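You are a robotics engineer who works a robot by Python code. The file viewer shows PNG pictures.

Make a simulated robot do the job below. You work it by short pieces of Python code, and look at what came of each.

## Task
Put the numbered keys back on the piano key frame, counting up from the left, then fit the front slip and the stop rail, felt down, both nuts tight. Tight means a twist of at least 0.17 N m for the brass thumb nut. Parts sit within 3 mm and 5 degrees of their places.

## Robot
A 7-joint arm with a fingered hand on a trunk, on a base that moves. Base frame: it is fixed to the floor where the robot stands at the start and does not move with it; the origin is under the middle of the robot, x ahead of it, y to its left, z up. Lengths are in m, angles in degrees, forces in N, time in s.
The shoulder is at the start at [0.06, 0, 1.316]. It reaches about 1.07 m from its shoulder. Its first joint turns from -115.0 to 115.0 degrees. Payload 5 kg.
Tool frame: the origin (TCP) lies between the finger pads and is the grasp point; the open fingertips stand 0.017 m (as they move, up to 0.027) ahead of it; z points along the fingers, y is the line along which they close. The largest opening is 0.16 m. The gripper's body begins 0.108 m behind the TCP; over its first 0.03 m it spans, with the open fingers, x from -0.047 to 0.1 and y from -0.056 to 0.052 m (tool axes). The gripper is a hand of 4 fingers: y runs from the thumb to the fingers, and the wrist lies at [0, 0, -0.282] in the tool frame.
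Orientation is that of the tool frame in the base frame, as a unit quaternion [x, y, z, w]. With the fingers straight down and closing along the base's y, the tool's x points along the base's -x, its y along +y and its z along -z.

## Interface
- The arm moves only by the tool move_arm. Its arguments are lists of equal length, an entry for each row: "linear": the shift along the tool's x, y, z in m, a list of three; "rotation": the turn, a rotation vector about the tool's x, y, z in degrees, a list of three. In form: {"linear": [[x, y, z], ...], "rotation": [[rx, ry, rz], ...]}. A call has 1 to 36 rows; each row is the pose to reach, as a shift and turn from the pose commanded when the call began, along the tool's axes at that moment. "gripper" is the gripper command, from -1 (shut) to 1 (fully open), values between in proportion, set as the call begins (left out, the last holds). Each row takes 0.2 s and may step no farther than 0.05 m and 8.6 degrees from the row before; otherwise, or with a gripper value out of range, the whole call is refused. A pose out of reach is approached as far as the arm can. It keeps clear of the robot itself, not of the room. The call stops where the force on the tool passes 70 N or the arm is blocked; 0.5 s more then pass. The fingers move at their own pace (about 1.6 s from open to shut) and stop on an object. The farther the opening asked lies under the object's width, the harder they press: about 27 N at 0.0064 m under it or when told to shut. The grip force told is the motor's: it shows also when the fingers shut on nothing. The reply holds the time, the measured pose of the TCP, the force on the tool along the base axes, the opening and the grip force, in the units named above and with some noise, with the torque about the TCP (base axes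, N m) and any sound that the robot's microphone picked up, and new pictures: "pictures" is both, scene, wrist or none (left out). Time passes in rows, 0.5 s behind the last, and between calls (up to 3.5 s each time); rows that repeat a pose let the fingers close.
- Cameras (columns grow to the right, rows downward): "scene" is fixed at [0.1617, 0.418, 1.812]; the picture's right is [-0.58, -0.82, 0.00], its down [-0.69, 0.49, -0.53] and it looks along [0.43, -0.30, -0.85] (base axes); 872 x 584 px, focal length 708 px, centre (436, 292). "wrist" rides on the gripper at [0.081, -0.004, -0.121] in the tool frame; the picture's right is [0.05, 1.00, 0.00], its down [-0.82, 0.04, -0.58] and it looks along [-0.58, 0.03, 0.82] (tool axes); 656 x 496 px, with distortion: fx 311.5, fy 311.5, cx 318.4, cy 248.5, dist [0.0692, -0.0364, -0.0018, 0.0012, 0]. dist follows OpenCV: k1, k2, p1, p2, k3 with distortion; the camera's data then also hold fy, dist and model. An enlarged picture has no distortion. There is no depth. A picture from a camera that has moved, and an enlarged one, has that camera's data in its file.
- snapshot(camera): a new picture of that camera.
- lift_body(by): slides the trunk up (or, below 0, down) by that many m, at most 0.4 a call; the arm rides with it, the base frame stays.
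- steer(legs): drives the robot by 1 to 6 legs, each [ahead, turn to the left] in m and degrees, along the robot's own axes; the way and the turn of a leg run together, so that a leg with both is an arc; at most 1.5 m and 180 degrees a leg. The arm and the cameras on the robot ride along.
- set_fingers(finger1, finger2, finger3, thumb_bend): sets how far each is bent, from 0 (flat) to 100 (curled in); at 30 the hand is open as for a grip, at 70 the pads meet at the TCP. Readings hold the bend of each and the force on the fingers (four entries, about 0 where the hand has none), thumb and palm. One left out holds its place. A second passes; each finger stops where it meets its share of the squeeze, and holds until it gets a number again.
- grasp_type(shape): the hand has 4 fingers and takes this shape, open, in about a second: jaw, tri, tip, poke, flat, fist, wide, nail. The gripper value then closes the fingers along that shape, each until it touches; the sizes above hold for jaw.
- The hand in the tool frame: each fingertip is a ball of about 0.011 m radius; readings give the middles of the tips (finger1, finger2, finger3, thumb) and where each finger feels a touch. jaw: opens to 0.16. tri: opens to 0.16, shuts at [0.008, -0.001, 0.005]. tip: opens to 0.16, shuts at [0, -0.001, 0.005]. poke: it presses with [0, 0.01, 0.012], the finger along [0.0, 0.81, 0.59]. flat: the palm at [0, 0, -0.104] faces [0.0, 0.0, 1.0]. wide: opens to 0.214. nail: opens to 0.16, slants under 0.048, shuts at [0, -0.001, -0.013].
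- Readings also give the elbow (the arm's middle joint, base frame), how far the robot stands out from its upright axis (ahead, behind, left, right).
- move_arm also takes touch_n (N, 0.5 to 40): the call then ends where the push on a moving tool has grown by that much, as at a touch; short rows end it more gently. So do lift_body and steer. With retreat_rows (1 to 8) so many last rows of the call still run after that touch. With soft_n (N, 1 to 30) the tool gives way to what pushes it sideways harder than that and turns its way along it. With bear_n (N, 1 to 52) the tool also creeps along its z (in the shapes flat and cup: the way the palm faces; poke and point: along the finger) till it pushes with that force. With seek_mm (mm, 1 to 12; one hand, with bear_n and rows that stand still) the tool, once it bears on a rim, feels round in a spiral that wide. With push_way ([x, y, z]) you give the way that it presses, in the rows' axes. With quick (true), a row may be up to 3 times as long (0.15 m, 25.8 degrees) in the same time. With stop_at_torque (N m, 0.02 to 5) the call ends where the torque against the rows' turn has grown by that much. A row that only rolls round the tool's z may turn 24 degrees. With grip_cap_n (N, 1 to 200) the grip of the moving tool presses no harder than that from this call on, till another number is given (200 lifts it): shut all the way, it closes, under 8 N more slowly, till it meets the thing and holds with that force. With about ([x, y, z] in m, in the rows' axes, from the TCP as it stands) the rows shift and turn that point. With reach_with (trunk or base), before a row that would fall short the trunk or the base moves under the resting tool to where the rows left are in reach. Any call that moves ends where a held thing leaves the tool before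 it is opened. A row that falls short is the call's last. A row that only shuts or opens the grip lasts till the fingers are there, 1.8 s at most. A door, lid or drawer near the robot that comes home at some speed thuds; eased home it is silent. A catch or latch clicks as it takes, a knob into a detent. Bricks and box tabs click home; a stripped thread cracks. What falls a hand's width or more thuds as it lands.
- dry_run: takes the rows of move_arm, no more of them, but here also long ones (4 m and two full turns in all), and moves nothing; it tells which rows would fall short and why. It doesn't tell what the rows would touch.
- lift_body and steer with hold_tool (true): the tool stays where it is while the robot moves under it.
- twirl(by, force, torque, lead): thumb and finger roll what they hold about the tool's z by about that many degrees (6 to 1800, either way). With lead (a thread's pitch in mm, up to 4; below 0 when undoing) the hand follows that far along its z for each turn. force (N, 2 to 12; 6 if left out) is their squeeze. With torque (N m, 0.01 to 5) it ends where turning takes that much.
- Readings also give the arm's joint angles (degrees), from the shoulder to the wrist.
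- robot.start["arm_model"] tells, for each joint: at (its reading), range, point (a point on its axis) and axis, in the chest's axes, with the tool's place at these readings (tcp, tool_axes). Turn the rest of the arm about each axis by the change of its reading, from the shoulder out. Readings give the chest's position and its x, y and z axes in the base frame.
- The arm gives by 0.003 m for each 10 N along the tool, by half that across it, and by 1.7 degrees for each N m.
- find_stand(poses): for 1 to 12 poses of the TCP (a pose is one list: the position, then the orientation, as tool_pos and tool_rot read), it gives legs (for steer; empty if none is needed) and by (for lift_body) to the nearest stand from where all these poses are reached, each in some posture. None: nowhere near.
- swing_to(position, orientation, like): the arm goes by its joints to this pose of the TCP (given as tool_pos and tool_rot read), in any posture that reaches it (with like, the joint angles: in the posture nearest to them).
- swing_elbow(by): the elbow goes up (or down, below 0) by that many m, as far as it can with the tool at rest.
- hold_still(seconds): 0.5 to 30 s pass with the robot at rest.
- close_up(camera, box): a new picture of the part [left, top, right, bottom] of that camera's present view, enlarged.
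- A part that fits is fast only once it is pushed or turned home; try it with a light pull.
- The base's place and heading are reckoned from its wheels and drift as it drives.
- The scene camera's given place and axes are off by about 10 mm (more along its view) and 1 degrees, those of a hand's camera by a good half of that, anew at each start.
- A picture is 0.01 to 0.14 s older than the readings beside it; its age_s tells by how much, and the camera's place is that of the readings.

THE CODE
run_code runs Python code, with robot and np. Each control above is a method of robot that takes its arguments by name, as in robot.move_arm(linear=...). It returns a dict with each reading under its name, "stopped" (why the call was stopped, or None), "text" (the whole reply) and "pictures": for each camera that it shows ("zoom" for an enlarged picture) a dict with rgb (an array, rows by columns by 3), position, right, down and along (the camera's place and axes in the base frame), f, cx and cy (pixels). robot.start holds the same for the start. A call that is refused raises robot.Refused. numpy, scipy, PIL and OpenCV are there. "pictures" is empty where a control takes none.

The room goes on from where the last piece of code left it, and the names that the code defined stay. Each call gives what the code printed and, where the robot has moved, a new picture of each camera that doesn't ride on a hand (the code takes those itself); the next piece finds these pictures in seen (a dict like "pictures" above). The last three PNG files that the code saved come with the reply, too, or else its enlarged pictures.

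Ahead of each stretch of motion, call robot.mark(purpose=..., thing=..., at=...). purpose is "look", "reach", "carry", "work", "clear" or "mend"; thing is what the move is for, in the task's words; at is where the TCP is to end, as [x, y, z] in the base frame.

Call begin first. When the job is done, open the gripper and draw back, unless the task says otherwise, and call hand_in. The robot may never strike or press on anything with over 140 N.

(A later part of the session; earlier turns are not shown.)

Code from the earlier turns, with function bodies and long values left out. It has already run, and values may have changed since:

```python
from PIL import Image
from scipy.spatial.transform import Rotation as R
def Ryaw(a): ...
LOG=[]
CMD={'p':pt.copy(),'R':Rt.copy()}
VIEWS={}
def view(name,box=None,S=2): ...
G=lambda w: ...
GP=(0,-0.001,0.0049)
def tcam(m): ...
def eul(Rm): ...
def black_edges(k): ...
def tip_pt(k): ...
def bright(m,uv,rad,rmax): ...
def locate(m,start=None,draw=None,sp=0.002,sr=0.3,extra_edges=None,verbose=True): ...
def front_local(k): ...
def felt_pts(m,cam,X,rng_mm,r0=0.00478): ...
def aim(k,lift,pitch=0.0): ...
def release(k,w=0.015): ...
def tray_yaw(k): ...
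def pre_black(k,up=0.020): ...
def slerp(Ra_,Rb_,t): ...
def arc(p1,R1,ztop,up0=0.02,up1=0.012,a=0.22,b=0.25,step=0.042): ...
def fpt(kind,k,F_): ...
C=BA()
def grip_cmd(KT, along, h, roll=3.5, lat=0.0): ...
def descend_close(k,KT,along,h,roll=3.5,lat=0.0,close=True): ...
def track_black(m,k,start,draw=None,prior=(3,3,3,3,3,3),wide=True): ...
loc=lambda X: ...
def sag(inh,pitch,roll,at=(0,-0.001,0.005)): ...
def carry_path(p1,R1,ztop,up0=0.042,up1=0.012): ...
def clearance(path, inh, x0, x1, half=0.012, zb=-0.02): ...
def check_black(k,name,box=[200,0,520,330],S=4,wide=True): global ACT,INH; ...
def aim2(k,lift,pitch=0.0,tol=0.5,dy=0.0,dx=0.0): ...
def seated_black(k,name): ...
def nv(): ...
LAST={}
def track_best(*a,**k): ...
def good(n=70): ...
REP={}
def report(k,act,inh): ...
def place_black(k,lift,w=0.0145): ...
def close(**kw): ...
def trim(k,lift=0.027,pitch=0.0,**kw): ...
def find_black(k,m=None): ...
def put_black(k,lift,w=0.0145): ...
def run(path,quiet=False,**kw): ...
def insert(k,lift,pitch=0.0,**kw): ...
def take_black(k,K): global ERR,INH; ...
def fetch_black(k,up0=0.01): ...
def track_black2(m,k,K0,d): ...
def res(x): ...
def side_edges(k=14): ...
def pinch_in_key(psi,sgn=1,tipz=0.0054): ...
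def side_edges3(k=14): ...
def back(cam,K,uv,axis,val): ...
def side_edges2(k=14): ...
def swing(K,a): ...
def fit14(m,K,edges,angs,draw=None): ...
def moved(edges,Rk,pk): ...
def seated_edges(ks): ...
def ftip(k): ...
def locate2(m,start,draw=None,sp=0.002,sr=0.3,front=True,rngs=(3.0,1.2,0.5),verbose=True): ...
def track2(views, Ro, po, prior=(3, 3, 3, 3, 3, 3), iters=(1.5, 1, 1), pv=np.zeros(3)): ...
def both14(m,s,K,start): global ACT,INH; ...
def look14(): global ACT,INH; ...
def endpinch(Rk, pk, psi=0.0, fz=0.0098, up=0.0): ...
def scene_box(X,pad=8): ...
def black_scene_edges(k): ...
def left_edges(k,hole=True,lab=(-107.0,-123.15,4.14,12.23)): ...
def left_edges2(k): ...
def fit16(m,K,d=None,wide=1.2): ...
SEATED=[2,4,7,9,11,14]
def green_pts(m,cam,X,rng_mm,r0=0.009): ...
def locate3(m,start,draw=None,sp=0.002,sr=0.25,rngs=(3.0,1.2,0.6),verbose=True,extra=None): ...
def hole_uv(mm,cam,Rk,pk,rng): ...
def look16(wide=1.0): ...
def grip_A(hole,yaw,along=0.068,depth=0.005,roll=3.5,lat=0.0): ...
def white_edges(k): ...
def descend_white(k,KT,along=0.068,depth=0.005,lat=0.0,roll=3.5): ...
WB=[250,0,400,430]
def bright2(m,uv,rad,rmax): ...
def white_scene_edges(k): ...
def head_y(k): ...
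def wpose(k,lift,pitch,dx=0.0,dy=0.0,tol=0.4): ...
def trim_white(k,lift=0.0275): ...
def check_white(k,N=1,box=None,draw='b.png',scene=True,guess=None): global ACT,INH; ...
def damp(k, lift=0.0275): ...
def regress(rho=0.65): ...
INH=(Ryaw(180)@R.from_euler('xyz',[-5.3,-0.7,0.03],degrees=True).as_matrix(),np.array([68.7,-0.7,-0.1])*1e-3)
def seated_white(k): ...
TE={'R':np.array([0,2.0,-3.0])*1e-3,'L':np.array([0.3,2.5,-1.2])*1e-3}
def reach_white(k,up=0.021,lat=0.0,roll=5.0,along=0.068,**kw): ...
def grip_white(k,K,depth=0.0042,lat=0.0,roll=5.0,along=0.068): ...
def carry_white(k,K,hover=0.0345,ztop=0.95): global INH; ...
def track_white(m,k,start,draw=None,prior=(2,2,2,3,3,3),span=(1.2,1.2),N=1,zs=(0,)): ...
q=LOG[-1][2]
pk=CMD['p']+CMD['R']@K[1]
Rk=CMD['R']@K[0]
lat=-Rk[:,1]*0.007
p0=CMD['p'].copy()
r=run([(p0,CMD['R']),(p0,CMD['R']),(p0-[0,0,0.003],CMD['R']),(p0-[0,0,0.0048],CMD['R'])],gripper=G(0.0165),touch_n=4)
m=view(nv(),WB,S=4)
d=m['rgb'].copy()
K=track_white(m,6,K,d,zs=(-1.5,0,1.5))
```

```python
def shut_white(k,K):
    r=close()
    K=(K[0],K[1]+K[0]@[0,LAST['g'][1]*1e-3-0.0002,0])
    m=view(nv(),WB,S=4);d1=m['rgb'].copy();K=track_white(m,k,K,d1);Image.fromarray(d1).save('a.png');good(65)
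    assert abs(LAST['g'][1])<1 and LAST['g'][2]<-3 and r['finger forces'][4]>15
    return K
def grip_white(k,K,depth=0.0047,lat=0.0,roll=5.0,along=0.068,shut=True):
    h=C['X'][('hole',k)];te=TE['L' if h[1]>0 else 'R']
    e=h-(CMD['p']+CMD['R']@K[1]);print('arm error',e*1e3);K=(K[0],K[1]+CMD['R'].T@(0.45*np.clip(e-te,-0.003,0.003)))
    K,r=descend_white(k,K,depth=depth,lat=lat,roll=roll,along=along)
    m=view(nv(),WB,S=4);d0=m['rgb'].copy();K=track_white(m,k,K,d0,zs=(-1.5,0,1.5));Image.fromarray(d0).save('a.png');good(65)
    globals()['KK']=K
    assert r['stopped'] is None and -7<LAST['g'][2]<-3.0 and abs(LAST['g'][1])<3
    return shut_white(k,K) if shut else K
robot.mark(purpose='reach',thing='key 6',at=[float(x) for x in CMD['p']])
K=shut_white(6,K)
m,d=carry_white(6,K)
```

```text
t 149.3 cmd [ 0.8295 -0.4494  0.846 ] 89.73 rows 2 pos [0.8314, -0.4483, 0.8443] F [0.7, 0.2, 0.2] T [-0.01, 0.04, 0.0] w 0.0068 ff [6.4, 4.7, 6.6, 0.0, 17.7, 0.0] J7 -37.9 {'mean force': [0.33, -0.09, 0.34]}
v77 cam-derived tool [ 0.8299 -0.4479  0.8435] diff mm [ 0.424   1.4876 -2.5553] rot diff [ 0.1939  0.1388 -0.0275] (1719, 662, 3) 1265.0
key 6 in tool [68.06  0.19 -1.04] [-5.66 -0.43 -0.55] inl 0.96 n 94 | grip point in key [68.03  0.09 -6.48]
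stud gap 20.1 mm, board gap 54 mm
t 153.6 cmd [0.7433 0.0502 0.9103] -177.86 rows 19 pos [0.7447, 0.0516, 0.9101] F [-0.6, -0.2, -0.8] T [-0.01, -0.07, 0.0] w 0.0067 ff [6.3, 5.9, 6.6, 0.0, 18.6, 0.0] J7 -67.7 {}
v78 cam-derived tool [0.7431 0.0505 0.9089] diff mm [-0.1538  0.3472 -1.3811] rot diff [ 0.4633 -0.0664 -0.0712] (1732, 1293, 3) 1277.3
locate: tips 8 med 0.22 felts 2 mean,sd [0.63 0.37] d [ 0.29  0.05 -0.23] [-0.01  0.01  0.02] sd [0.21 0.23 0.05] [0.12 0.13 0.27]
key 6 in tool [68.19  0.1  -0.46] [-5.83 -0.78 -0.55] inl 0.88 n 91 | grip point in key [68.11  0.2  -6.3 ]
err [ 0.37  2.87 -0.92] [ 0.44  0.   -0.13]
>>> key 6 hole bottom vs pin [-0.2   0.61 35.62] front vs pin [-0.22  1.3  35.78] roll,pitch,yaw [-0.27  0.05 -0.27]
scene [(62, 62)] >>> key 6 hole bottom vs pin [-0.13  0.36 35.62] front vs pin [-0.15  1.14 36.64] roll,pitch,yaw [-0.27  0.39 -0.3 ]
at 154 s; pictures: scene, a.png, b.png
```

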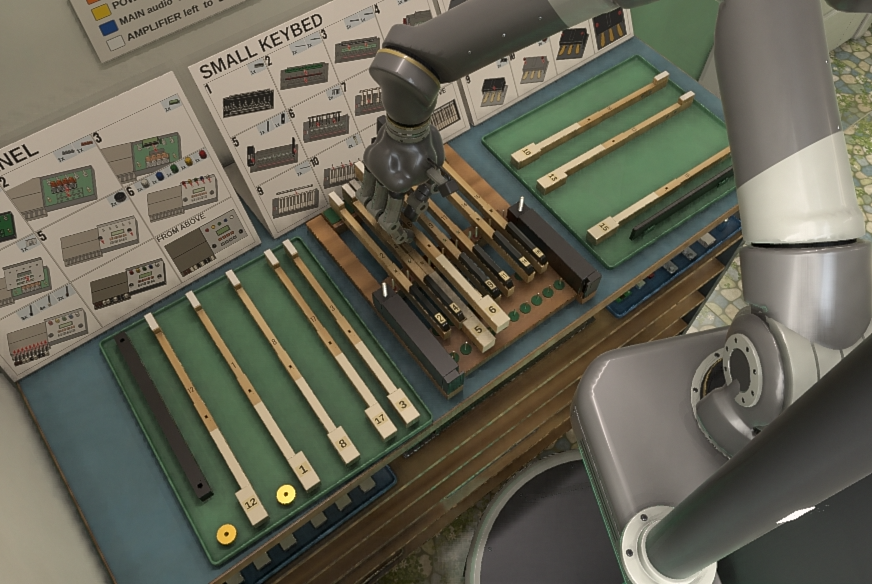

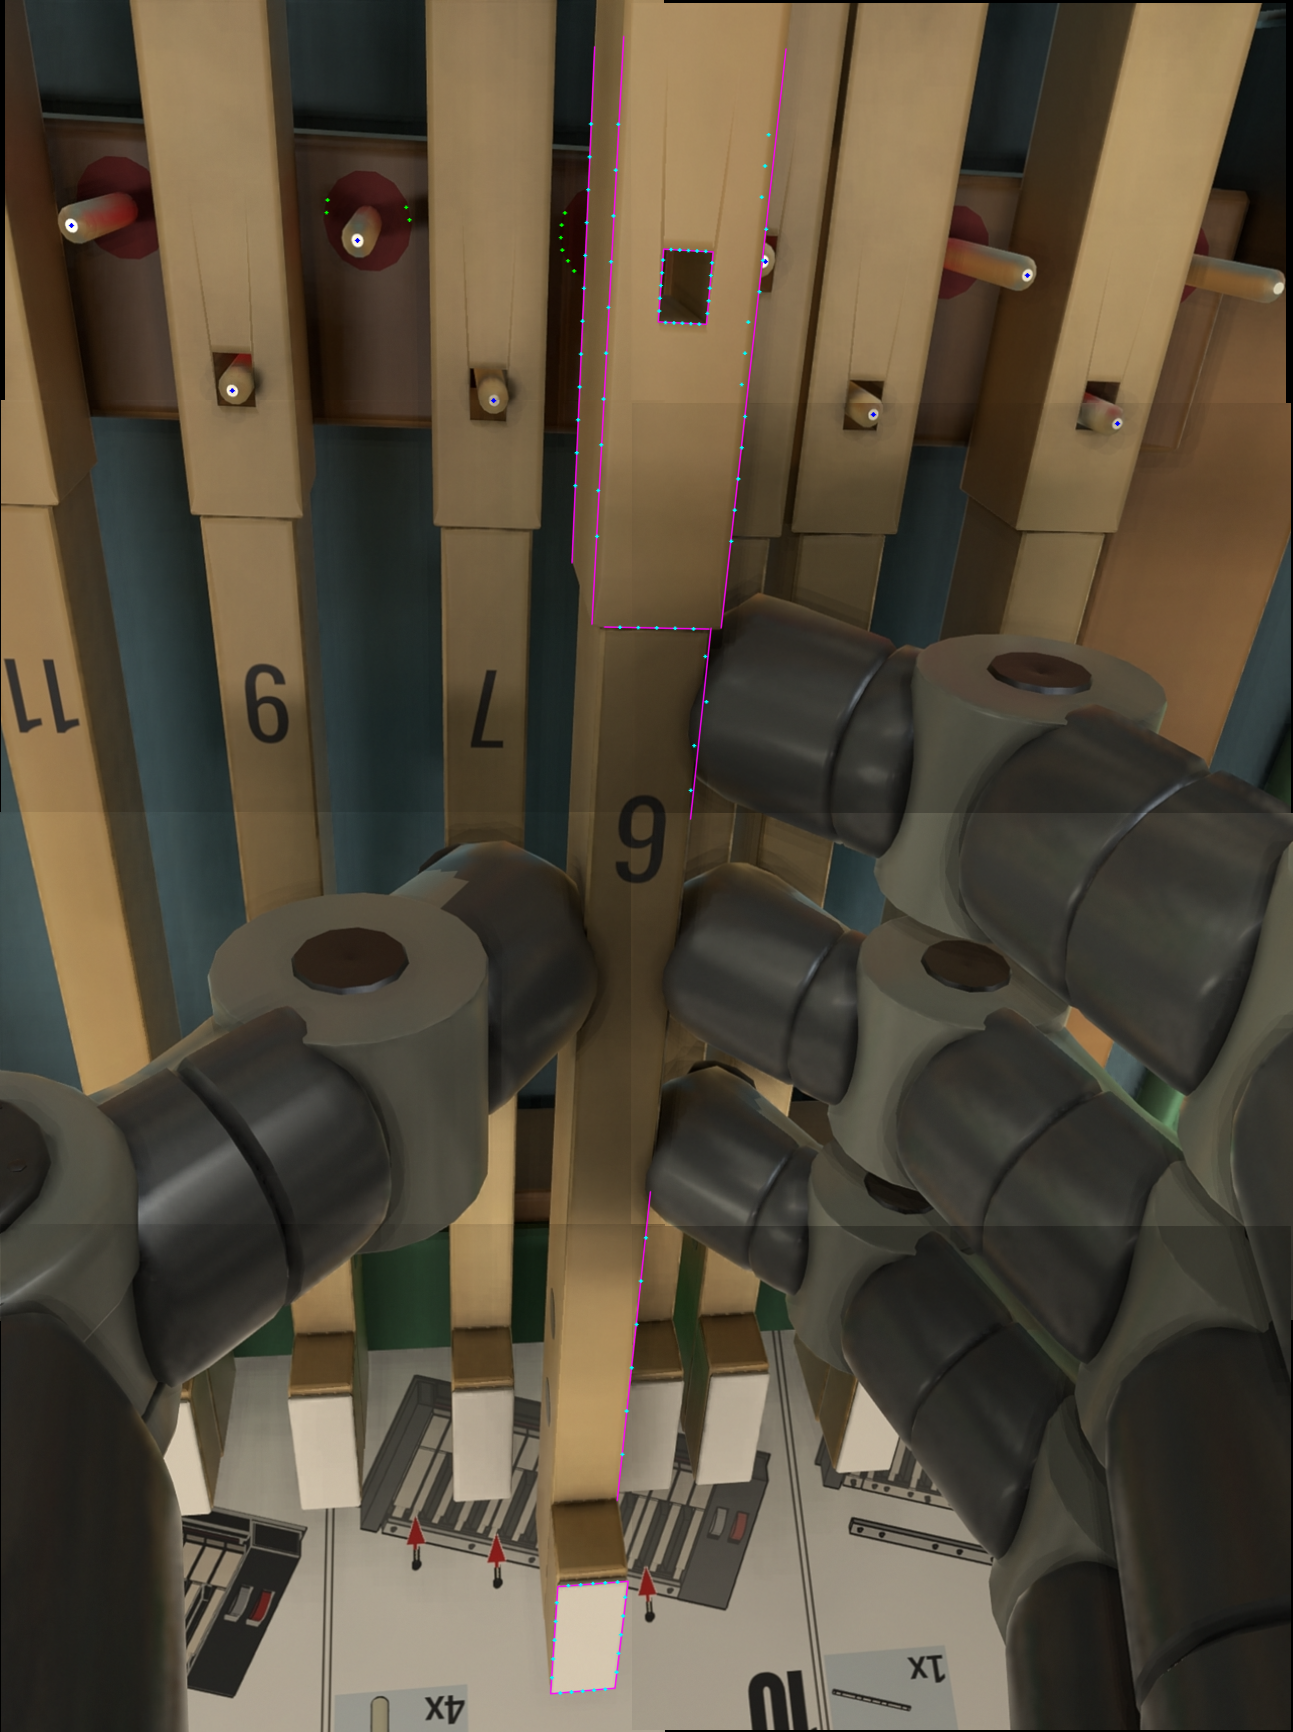

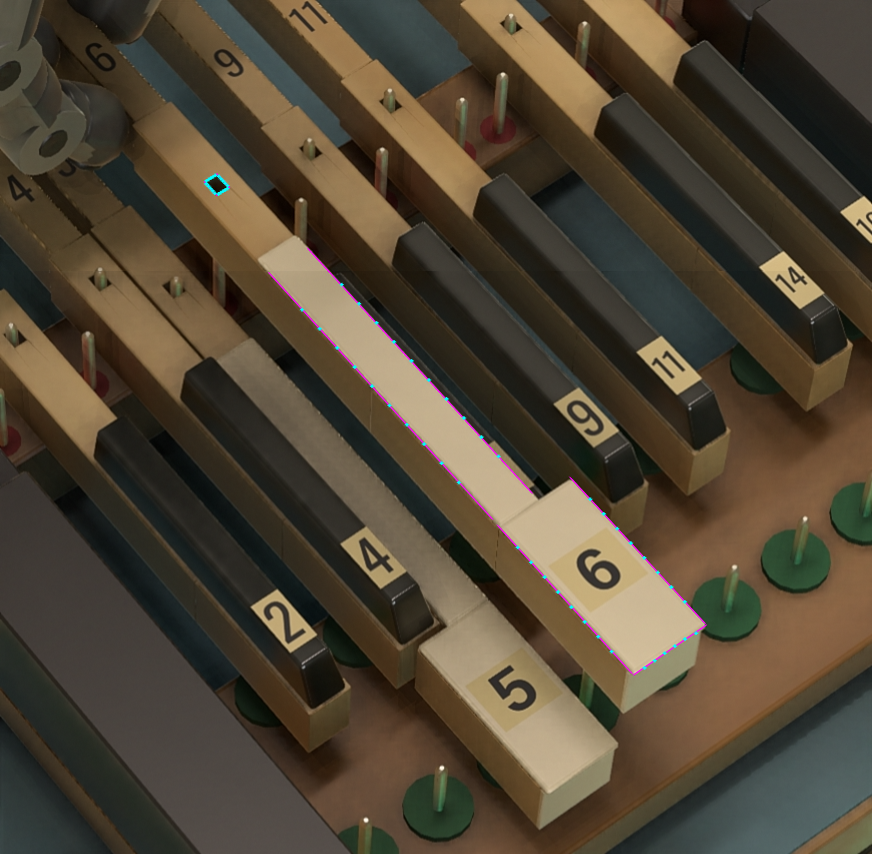

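```python
def enter_white(k):
    global INH0
    INH0=INH;regress(0.72)
    r=run([wpose(k,0.0272,-0.1),wpose(k,0.0224,-0.1)])
    return check_white(k,guess=[(0,0,0)])
def lower_white(k,pitch=4.1,dy=0.0):
    global INH
    g=INH0[0].T@(GP-INH0[1])*1e3;dep=-g[2]
    INH=INH0;regress(0.65)
    lift=(dep+12.3-np.tan(np.radians(pitch))*(g[0]-30))*1e-3;l0=0.0224
    print('final lift',lift)
    r=run([wpose(k,l0+(lift-l0)*t,-0.1+(pitch+0.1)*t,dy=dy) for t in (0.33,0.7,1)],touch_n=3.5)
    check_white(k);return r
m,d=enter_white(6)
assert REP['b'][2]<23.9 and abs(REP['b'][1])<1.0 and abs(REP['f'][1])<2
r=lower_white(6)
```

```text
t 154.5 cmd [0.7434 0.05   0.8973] -177.66 rows 2 pos [0.7444, 0.0515, 0.8969] F [0.8, -0.1, 0.2] T [0.0, -0.02, -0.01] w 0.0066 ff [6.5, 5.7, 6.5, 0.1, 18.7, 0.0] J7 -67.5 {}
v79 cam-derived tool [0.7445 0.05   0.897 ] diff mm [ 1.1087 -0.0018 -0.3079] rot diff [ 0.3847 -0.1005  0.1865] (1732, 1293, 3) 1277.3
locate: tips 8 med 0.14 felts 0 mean,sd None d [-0.05 -0.03  0.21] [-0.   -0.    0.01] sd [0.16 0.24 0.04] [0.08 0.07 0.28]
key 6 in tool [68.19  0.16 -0.54] [-5.8  -0.75 -0.59] inl 0.94 n 93 | grip point in key [68.12  0.19 -6.34]
err [ 1.24  2.54 -0.42] [ 0.31 -0.04  0.14]
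>>> key 6 hole bottom vs pin [ 0.78 -0.48 23.2 ] front vs pin [ 0.79 -0.9  23.52] roll,pitch,yaw [-0.37  0.11  0.16]
scene [(61, 62)] >>> key 6 hole bottom vs pin [ 0.64 -0.68 23.16] front vs pin [ 0.66 -0.99 24.8 ] roll,pitch,yaw [-0.37  0.63  0.12]
final lift 0.01586827151042132
t 155.4 cmd [0.7416 0.0502 0.8954] -177.83 rows 3 pos [0.7434, 0.0522, 0.8959] F [-0.2, -0.3, -0.6] T [-0.02, 0.0, 0.01] w 0.0066 ff [6.6, 5.7, 6.6, 0.1, 18.6, 0.1] J7 -61.4 {}
v80 cam-derived tool [0.7433 0.0518 0.8951] diff mm [ 1.7098  1.5393 -0.2745] rot diff [ 0.3163 -0.1591  0.0511] (1732, 1293, 3) 1277.3
locate: tips 8 med 0.34 felts 1 mean,sd [0.52 0.38] d [ 0.14 -0.06 -0.1 ] [0. 0. 0.] sd [0.16 0.24 0.06] [0.07 0.07 0.27]
key 6 in tool [68.2  -0.16 -0.93] [-5.92 -0.52 -0.35] inl 0.91 n 92 | grip point in key [68.15  0.24 -6.45]
err [ 1.34  2.93 -0.53] [ 0.39 -0.1   0.03]
>>> key 6 hole bottom vs pin [ 0.57  0.2  16.6 ] front vs pin [ 0.92 -0.1   6.55] roll,pitch,yaw [-0.37 -3.92  0.12]
scene [(58, 62)] >>> key 6 hole bottom vs pin [ 0.42  0.1  16.5 ] front vs pin [ 0.69 -0.15  7.77] roll,pitch,yaw [-0.36 -3.41  0.1 ]
at 155 s; pictures: scene, a.png, b.png
```

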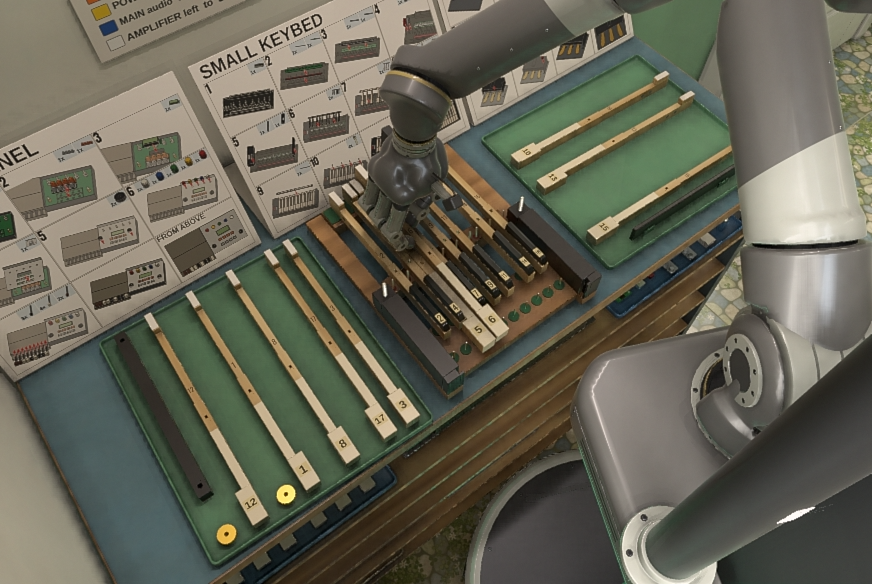

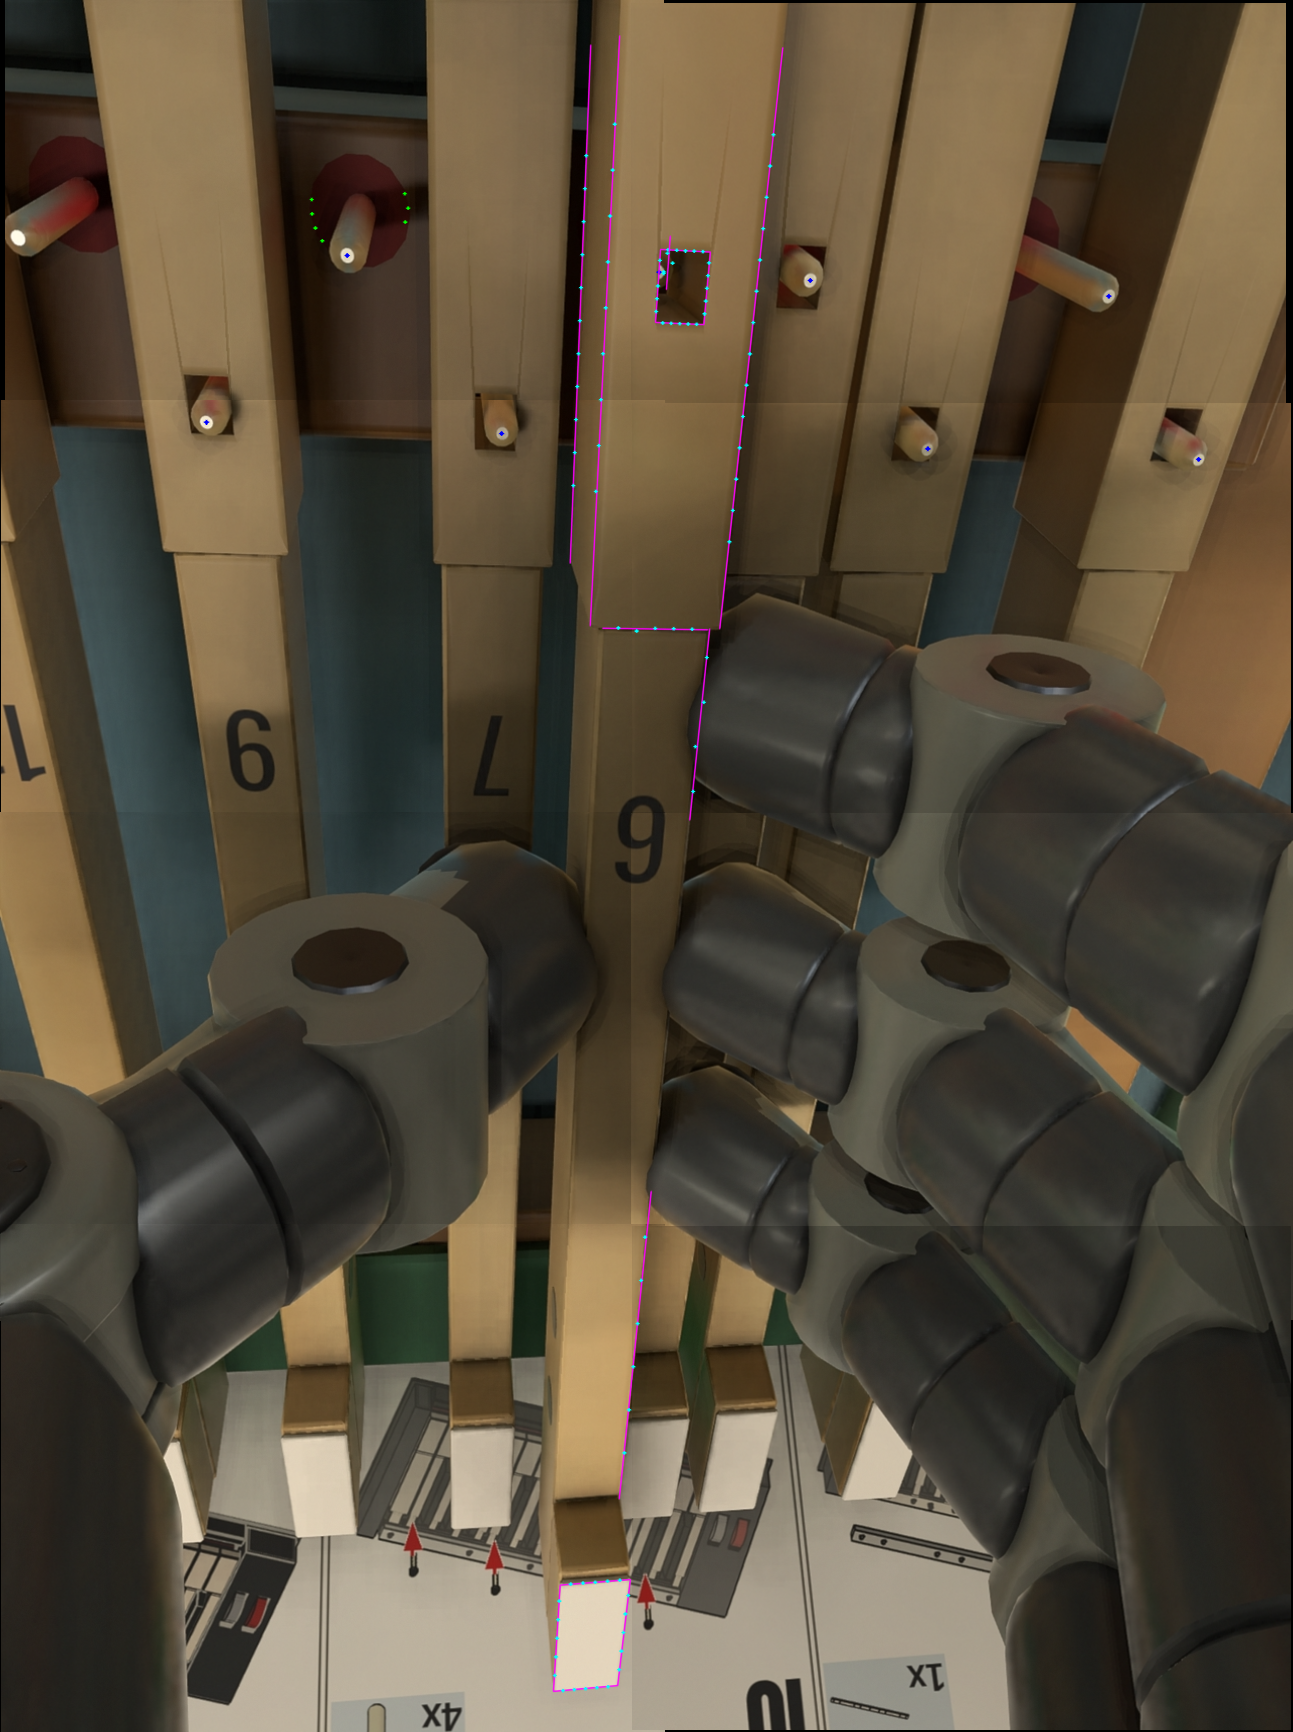

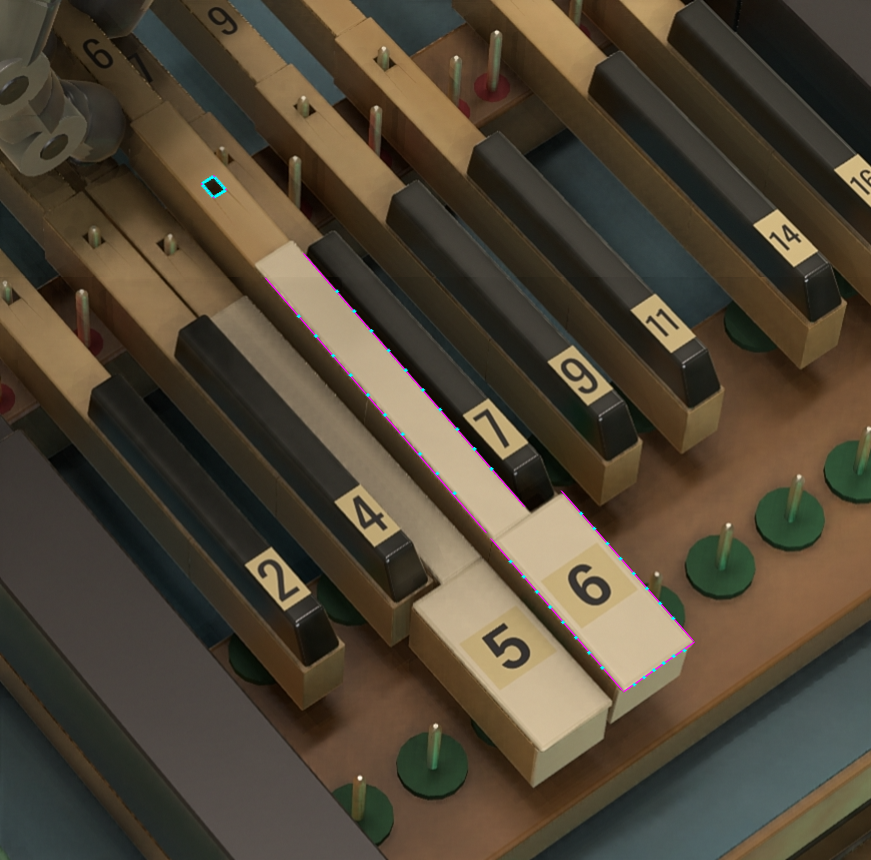

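```python
def finish_white(k):
    assert abs(REP['b'][1])<1.0 and abs(REP['f'][1])<1.0 and REP['f'][2]<8.6 and REP['b'][2]<18.5
    release(k,0.0175);m,s=seated_white(k)
    assert abs(REP['b'][2])<1.2 and abs(REP['f'][2])<2.6 and abs(REP['f'][1])<1.2 and LAST['inl']*LAST['n']>55
    SEATED.append(k);Image.open('b.png').save('c.png')
finish_white(6)
EM=np.array([0.6,2.6,-1.3])*1e-3
K=reach_white(8)
K=grip_white(8,K)
m,d=carry_white(8,K)
```

```text
t 156.7 cmd [0.7416 0.0502 0.8954] -177.83 rows 1 pos [0.7437, 0.052, 0.8961] F [0.3, 0.0, 0.5] T [-0.01, -0.01, -0.03] w 0.0154 ff [0.0, 0.0, 0.0, 0.1, 0.0, 0.0] J7 -61.5 {'mean force': [0.14, 0.03, -0.44]}
v81 cam-derived tool [0.7436 0.0516 0.8953] diff mm [ 1.9972  1.391  -0.068 ] rot diff [ 0.3365 -0.094  -0.0074] (1732, 1293, 3) 1277.3
key 6 in tool [67.99 -2.01 16.31] [-5.06  3.13 -0.69] inl 0.95 n 92 | grip point in key [67.25  0.49 15.21]
>>> key 6 hole bottom vs pin [ 0.84  0.22 -0.36] front vs pin [ 0.85  0.14 -1.11] roll,pitch,yaw [ 0.5  -0.27  0.03]
scene [(55, 59)] >>> key 6 hole bottom vs pin [ 0.52 -0.07 -0.01] front vs pin [ 0.52 -0.04  0.85] roll,pitch,yaw [ 0.01  0.33 -0.01]
t 159.2 cmd [0.7219 0.3147 0.8683] 179.58 rows 10 pos [0.7238, 0.3168, 0.8714] F [-0.4, 0.3, 0.1] T [-0.01, -0.01, 0.03] w 0.0156 ff [0.0, 0.0, 0.0, 0.1, 0.1, 0.0] J7 -44.0 {}
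v82 cam-derived tool [0.7242 0.3153 0.8699] diff mm [2.3972 0.6691 1.5597] rot diff [0.0965 0.1917 0.2097] (1719, 662, 3) 1265.0
key 8 in tool [69.94 -3.73 25.19] [-5.2  -0.38 -0.08] inl 0.95 n 96 | grip point in key [70.07  1.01 20.  ]
arm error [2.2452 3.4359 2.2503]
shift [ -1.0698  -0.6456 -23.8003]
t 160.7 cmd [0.7208 0.314  0.8445] 179.47 rows 3 pos [0.7215, 0.3169, 0.8456] F [-0.8, 1.0, 0.3] T [0.01, -0.02, 0.0] w 0.0156 ff [0.1, 0.0, 0.0, 0.0, 0.0, 0.0] J7 -42.1 {}
v83 cam-derived tool [0.7225 0.3149 0.8448] diff mm [1.6705 0.8463 0.2564] rot diff [ 0.1208  0.0562 -0.1875] (1719, 662, 3) 1265.0
key 8 in tool [68.52 -1.77  0.45] [-5.19 -0.26  0.37] inl 1.00 n 95 | grip point in key [68.51  0.75 -4.72]
t 161.9 cmd [0.7208 0.314  0.8445] 179.47 rows 2 pos [0.7215, 0.3167, 0.8455] F [0.1, 0.6, -0.1] T [-0.02, 0.0, 0.01] w 0.0047 ff [7.1, 6.2, 6.7, 0.1, 19.9, 0.0] J7 -42.0 {'mean force': [0.09, -0.02, 0.05]}
v84 cam-derived tool [0.7225 0.3147 0.8448] diff mm [1.7227 0.7175 0.2886] rot diff [ 0.1277  0.0346 -0.2179] (1719, 662, 3) 1265.0
key 8 in tool [68.51 -1.54 -0.16] [-5.89 -0.05  0.94] inl 0.97 n 94 | grip point in key [68.5  -0.06 -5.15]
stud gap 19.6 mm, board gap 41 mm
t 164.8 cmd [0.7442 0.023  0.9111] -179.38 rows 12 pos [0.7447, 0.0245, 0.9095] F [-0.1, 0.2, -0.2] T [-0.01, -0.07, -0.04] w 0.0047 ff [7.2, 6.1, 6.8, 0.0, 20.1, 0.0] J7 -69.0 {}
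v85 cam-derived tool [0.743  0.0226 0.9082] diff mm [-1.234  -0.3764 -2.8826] rot diff [ 0.1044  0.1156 -0.0961] (1732, 1293, 3) 1277.3
locate: tips 8 med 0.18 felts 3 mean,sd [0.45 0.67] d [ 0.11  0.06 -0.29] [-0.01  0.01  0.02] sd [0.14 0.22 0.04] [0.12 0.09 0.26]
key 8 in tool [68.36 -1.51  0.14] [-6.02 -0.17  0.89] inl 0.90 n 94 | grip point in key [68.34 -0.04 -5.  ]
err [-0.14  1.97 -1.18] [ 0.26  0.01 -0.19]
>>> key 8 hole bottom vs pin [-0.86 -0.24 35.17] front vs pin [-0.86  0.66 35.94] roll,pitch,yaw [-0.43  0.29 -0.35]
scene [(60, 62)] >>> key 8 hole bottom vs pin [-0.7  -0.42 35.18] front vs pin [-0.69  0.48 37.41] roll,pitch,yaw [-0.43  0.86 -0.35]
at 165 s; pictures: scene, c.png, a.png, b.png
```

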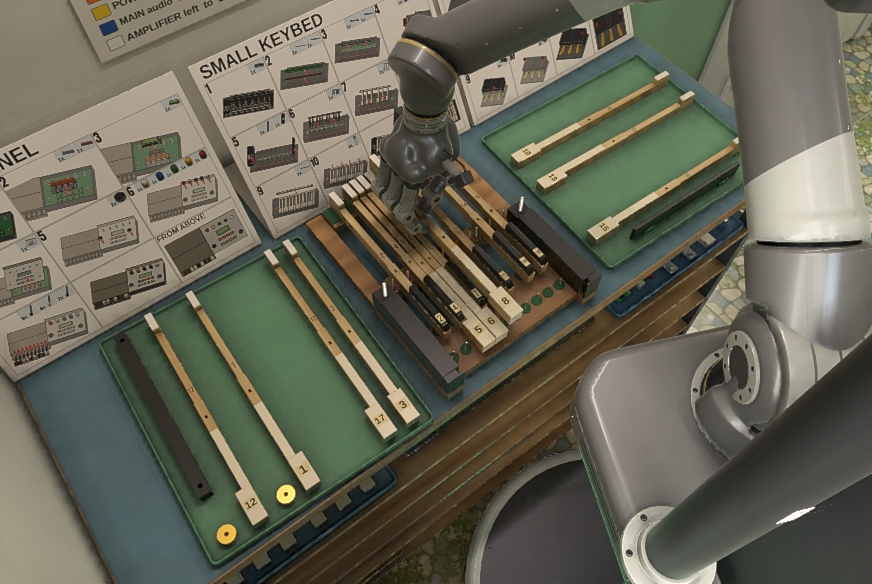

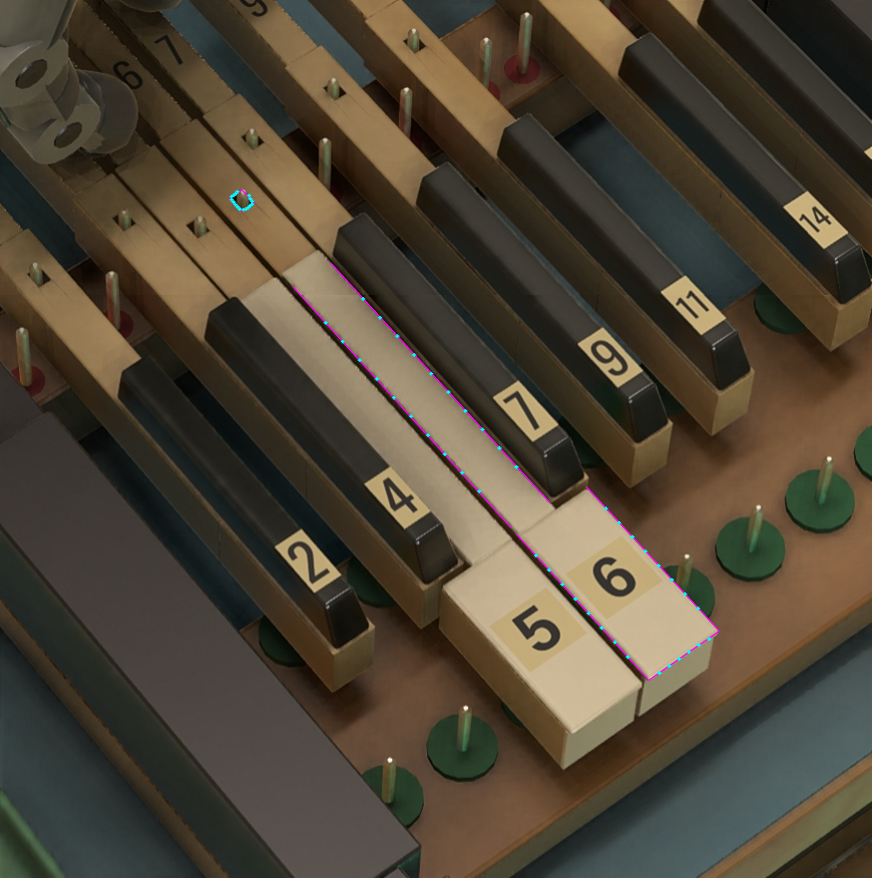

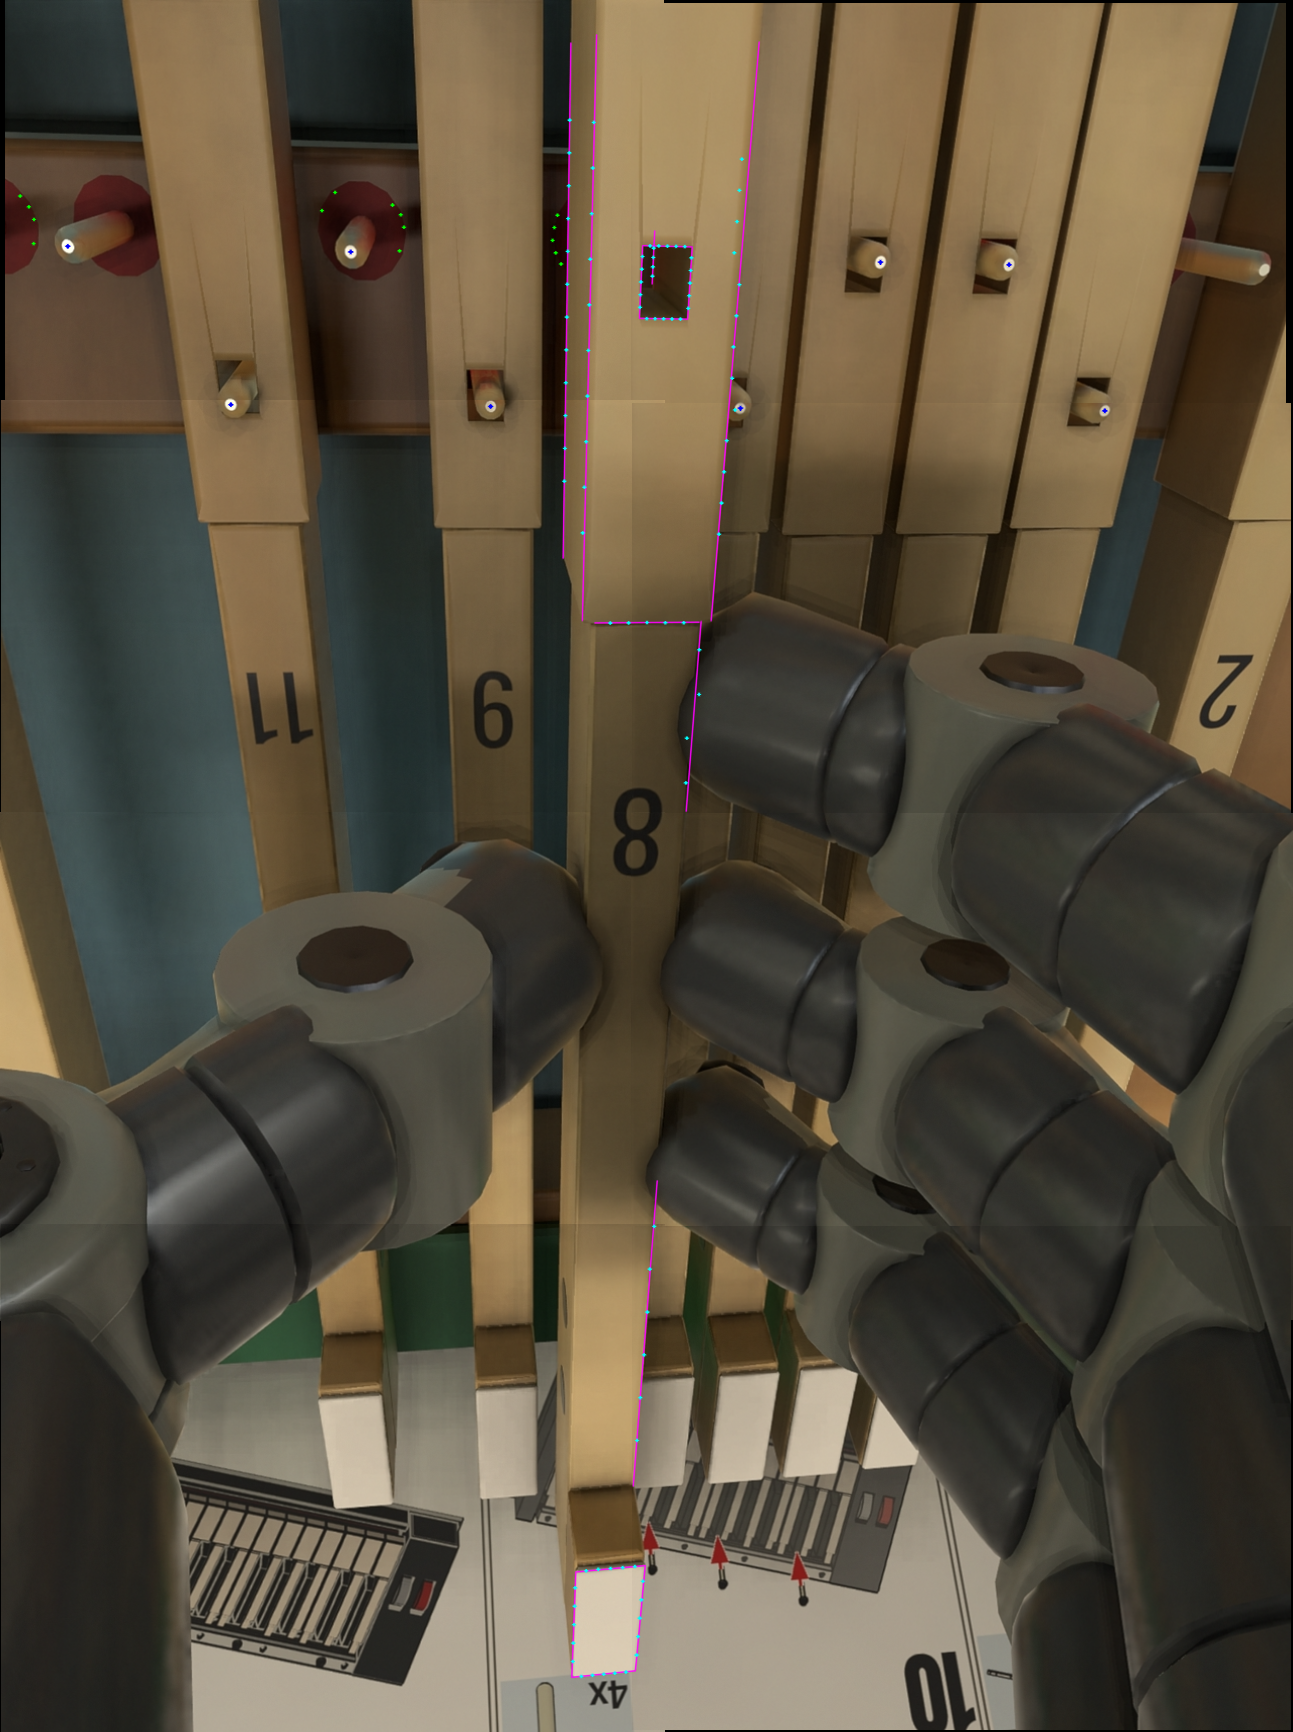

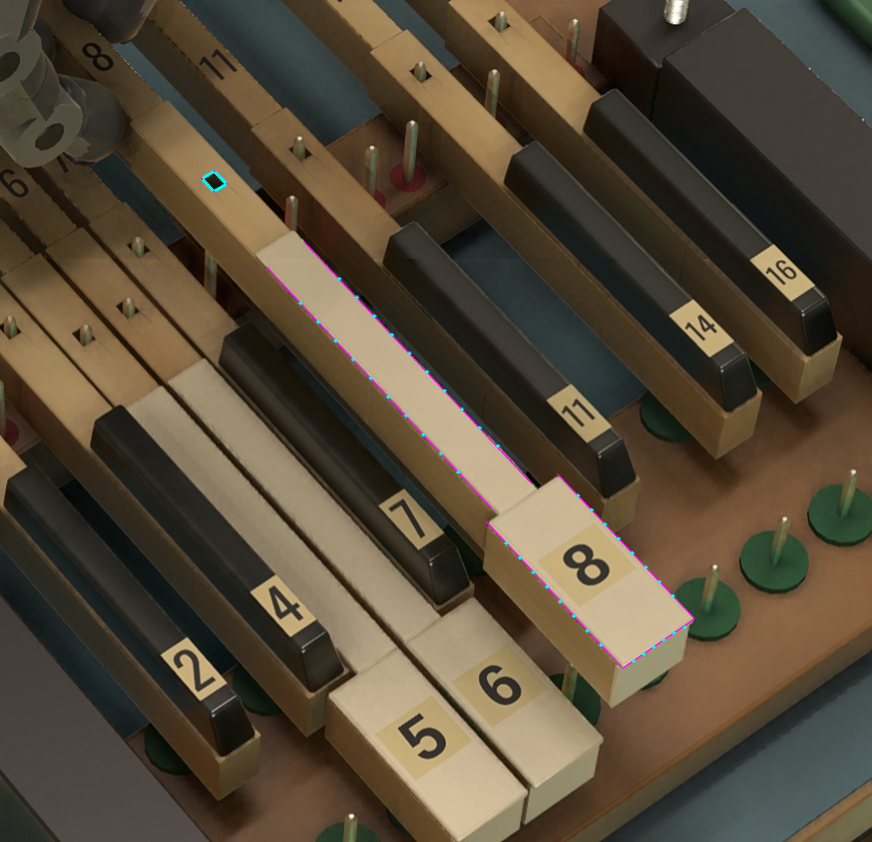

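```python
import os
def put_white(k,dy=0.0):
    enter_white(k)
    assert REP['b'][2]<24.0 and abs(REP['b'][1])<1.05 and abs(REP['f'][1])<2.2 and REP['e'][1]<0.9
    r=lower_white(k,dy=dy);assert r['stopped'] is None
    finish_white(k)
def small():
    ims=[]
    for f in ('c.png','a.png','b.png'):
        if os.path.exists(f):
            im=Image.open(f);h=620;ims.append(np.array(im.resize((int(im.width*h/im.height),h),Image.LANCZOS)));os.remove(f)
    if ims: Image.fromarray(np.hstack(ims)).save('all.png')
TE['L']=np.array([1.0,2.8,0.2])*1e-3
try:
    put_white(8)
    K=reach_white(10);K=grip_white(10,K);m,d=carry_white(10,K)
finally: small()
```

```text
t 165.5 cmd [0.7447 0.0234 0.8986] -179.11 rows 2 pos [0.7463, 0.025, 0.8978] F [0.5, 0.7, -0.9] T [-0.02, -0.03, 0.03] w 0.0047 ff [7.2, 6.2, 6.8, 0.1, 20.1, 0.1] J7 -68.7 {}
v86 cam-derived tool [0.7457 0.0249 0.8982] diff mm [ 1.0638  1.4749 -0.4028] rot diff [0.1336 0.2576 0.0089] (1732, 1293, 3) 1277.3
locate: tips 7 med 0.12 felts 1 mean,sd [0.07 0.58] d [-0.15  0.05  0.12] [ 0.01  0.01 -0.  ] sd [0.18 0.23 0.05] [0.08 0.08 0.28]
key 8 in tool [68.37 -1.5   0.01] [-5.96 -0.13  0.9 ] inl 0.96 n 95 | grip point in key [68.36 -0.05 -5.08]
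err [0.77 3.1  0.22] [0.08 0.05 0.01]
>>> key 8 hole bottom vs pin [ 0.58  0.74 24.04] front vs pin [ 0.59  0.4  24.56] roll,pitch,yaw [-0.48  0.2   0.13]
scene [(62, 62)] >>> key 8 hole bottom vs pin [ 0.55  0.47 24.03] front vs pin [ 0.57  0.18 26.29] roll,pitch,yaw [-0.48  0.87  0.11]
Traceback (most recent call last):
  File "code125", line 15, in <module>
    put_white(8)
    ~~~~~~~~~^^^
  File "code125", line 4, in put_white
    assert REP['b'][2]<24.0 and abs(REP['b'][1])<1.05 and abs(REP['f'][1])<2.2 and REP['e'][1]<0.9
           ^^^^^^^^^^^^^^^^^^^^^^^^^^^^^^^^^^^^^^^^^^^^^^^^^^^^^^^^^^^^^^^^^^^^^^^^^^^^^^^^^^^^^^^
AssertionError
at 166 s; pictures: scene, all.png
```

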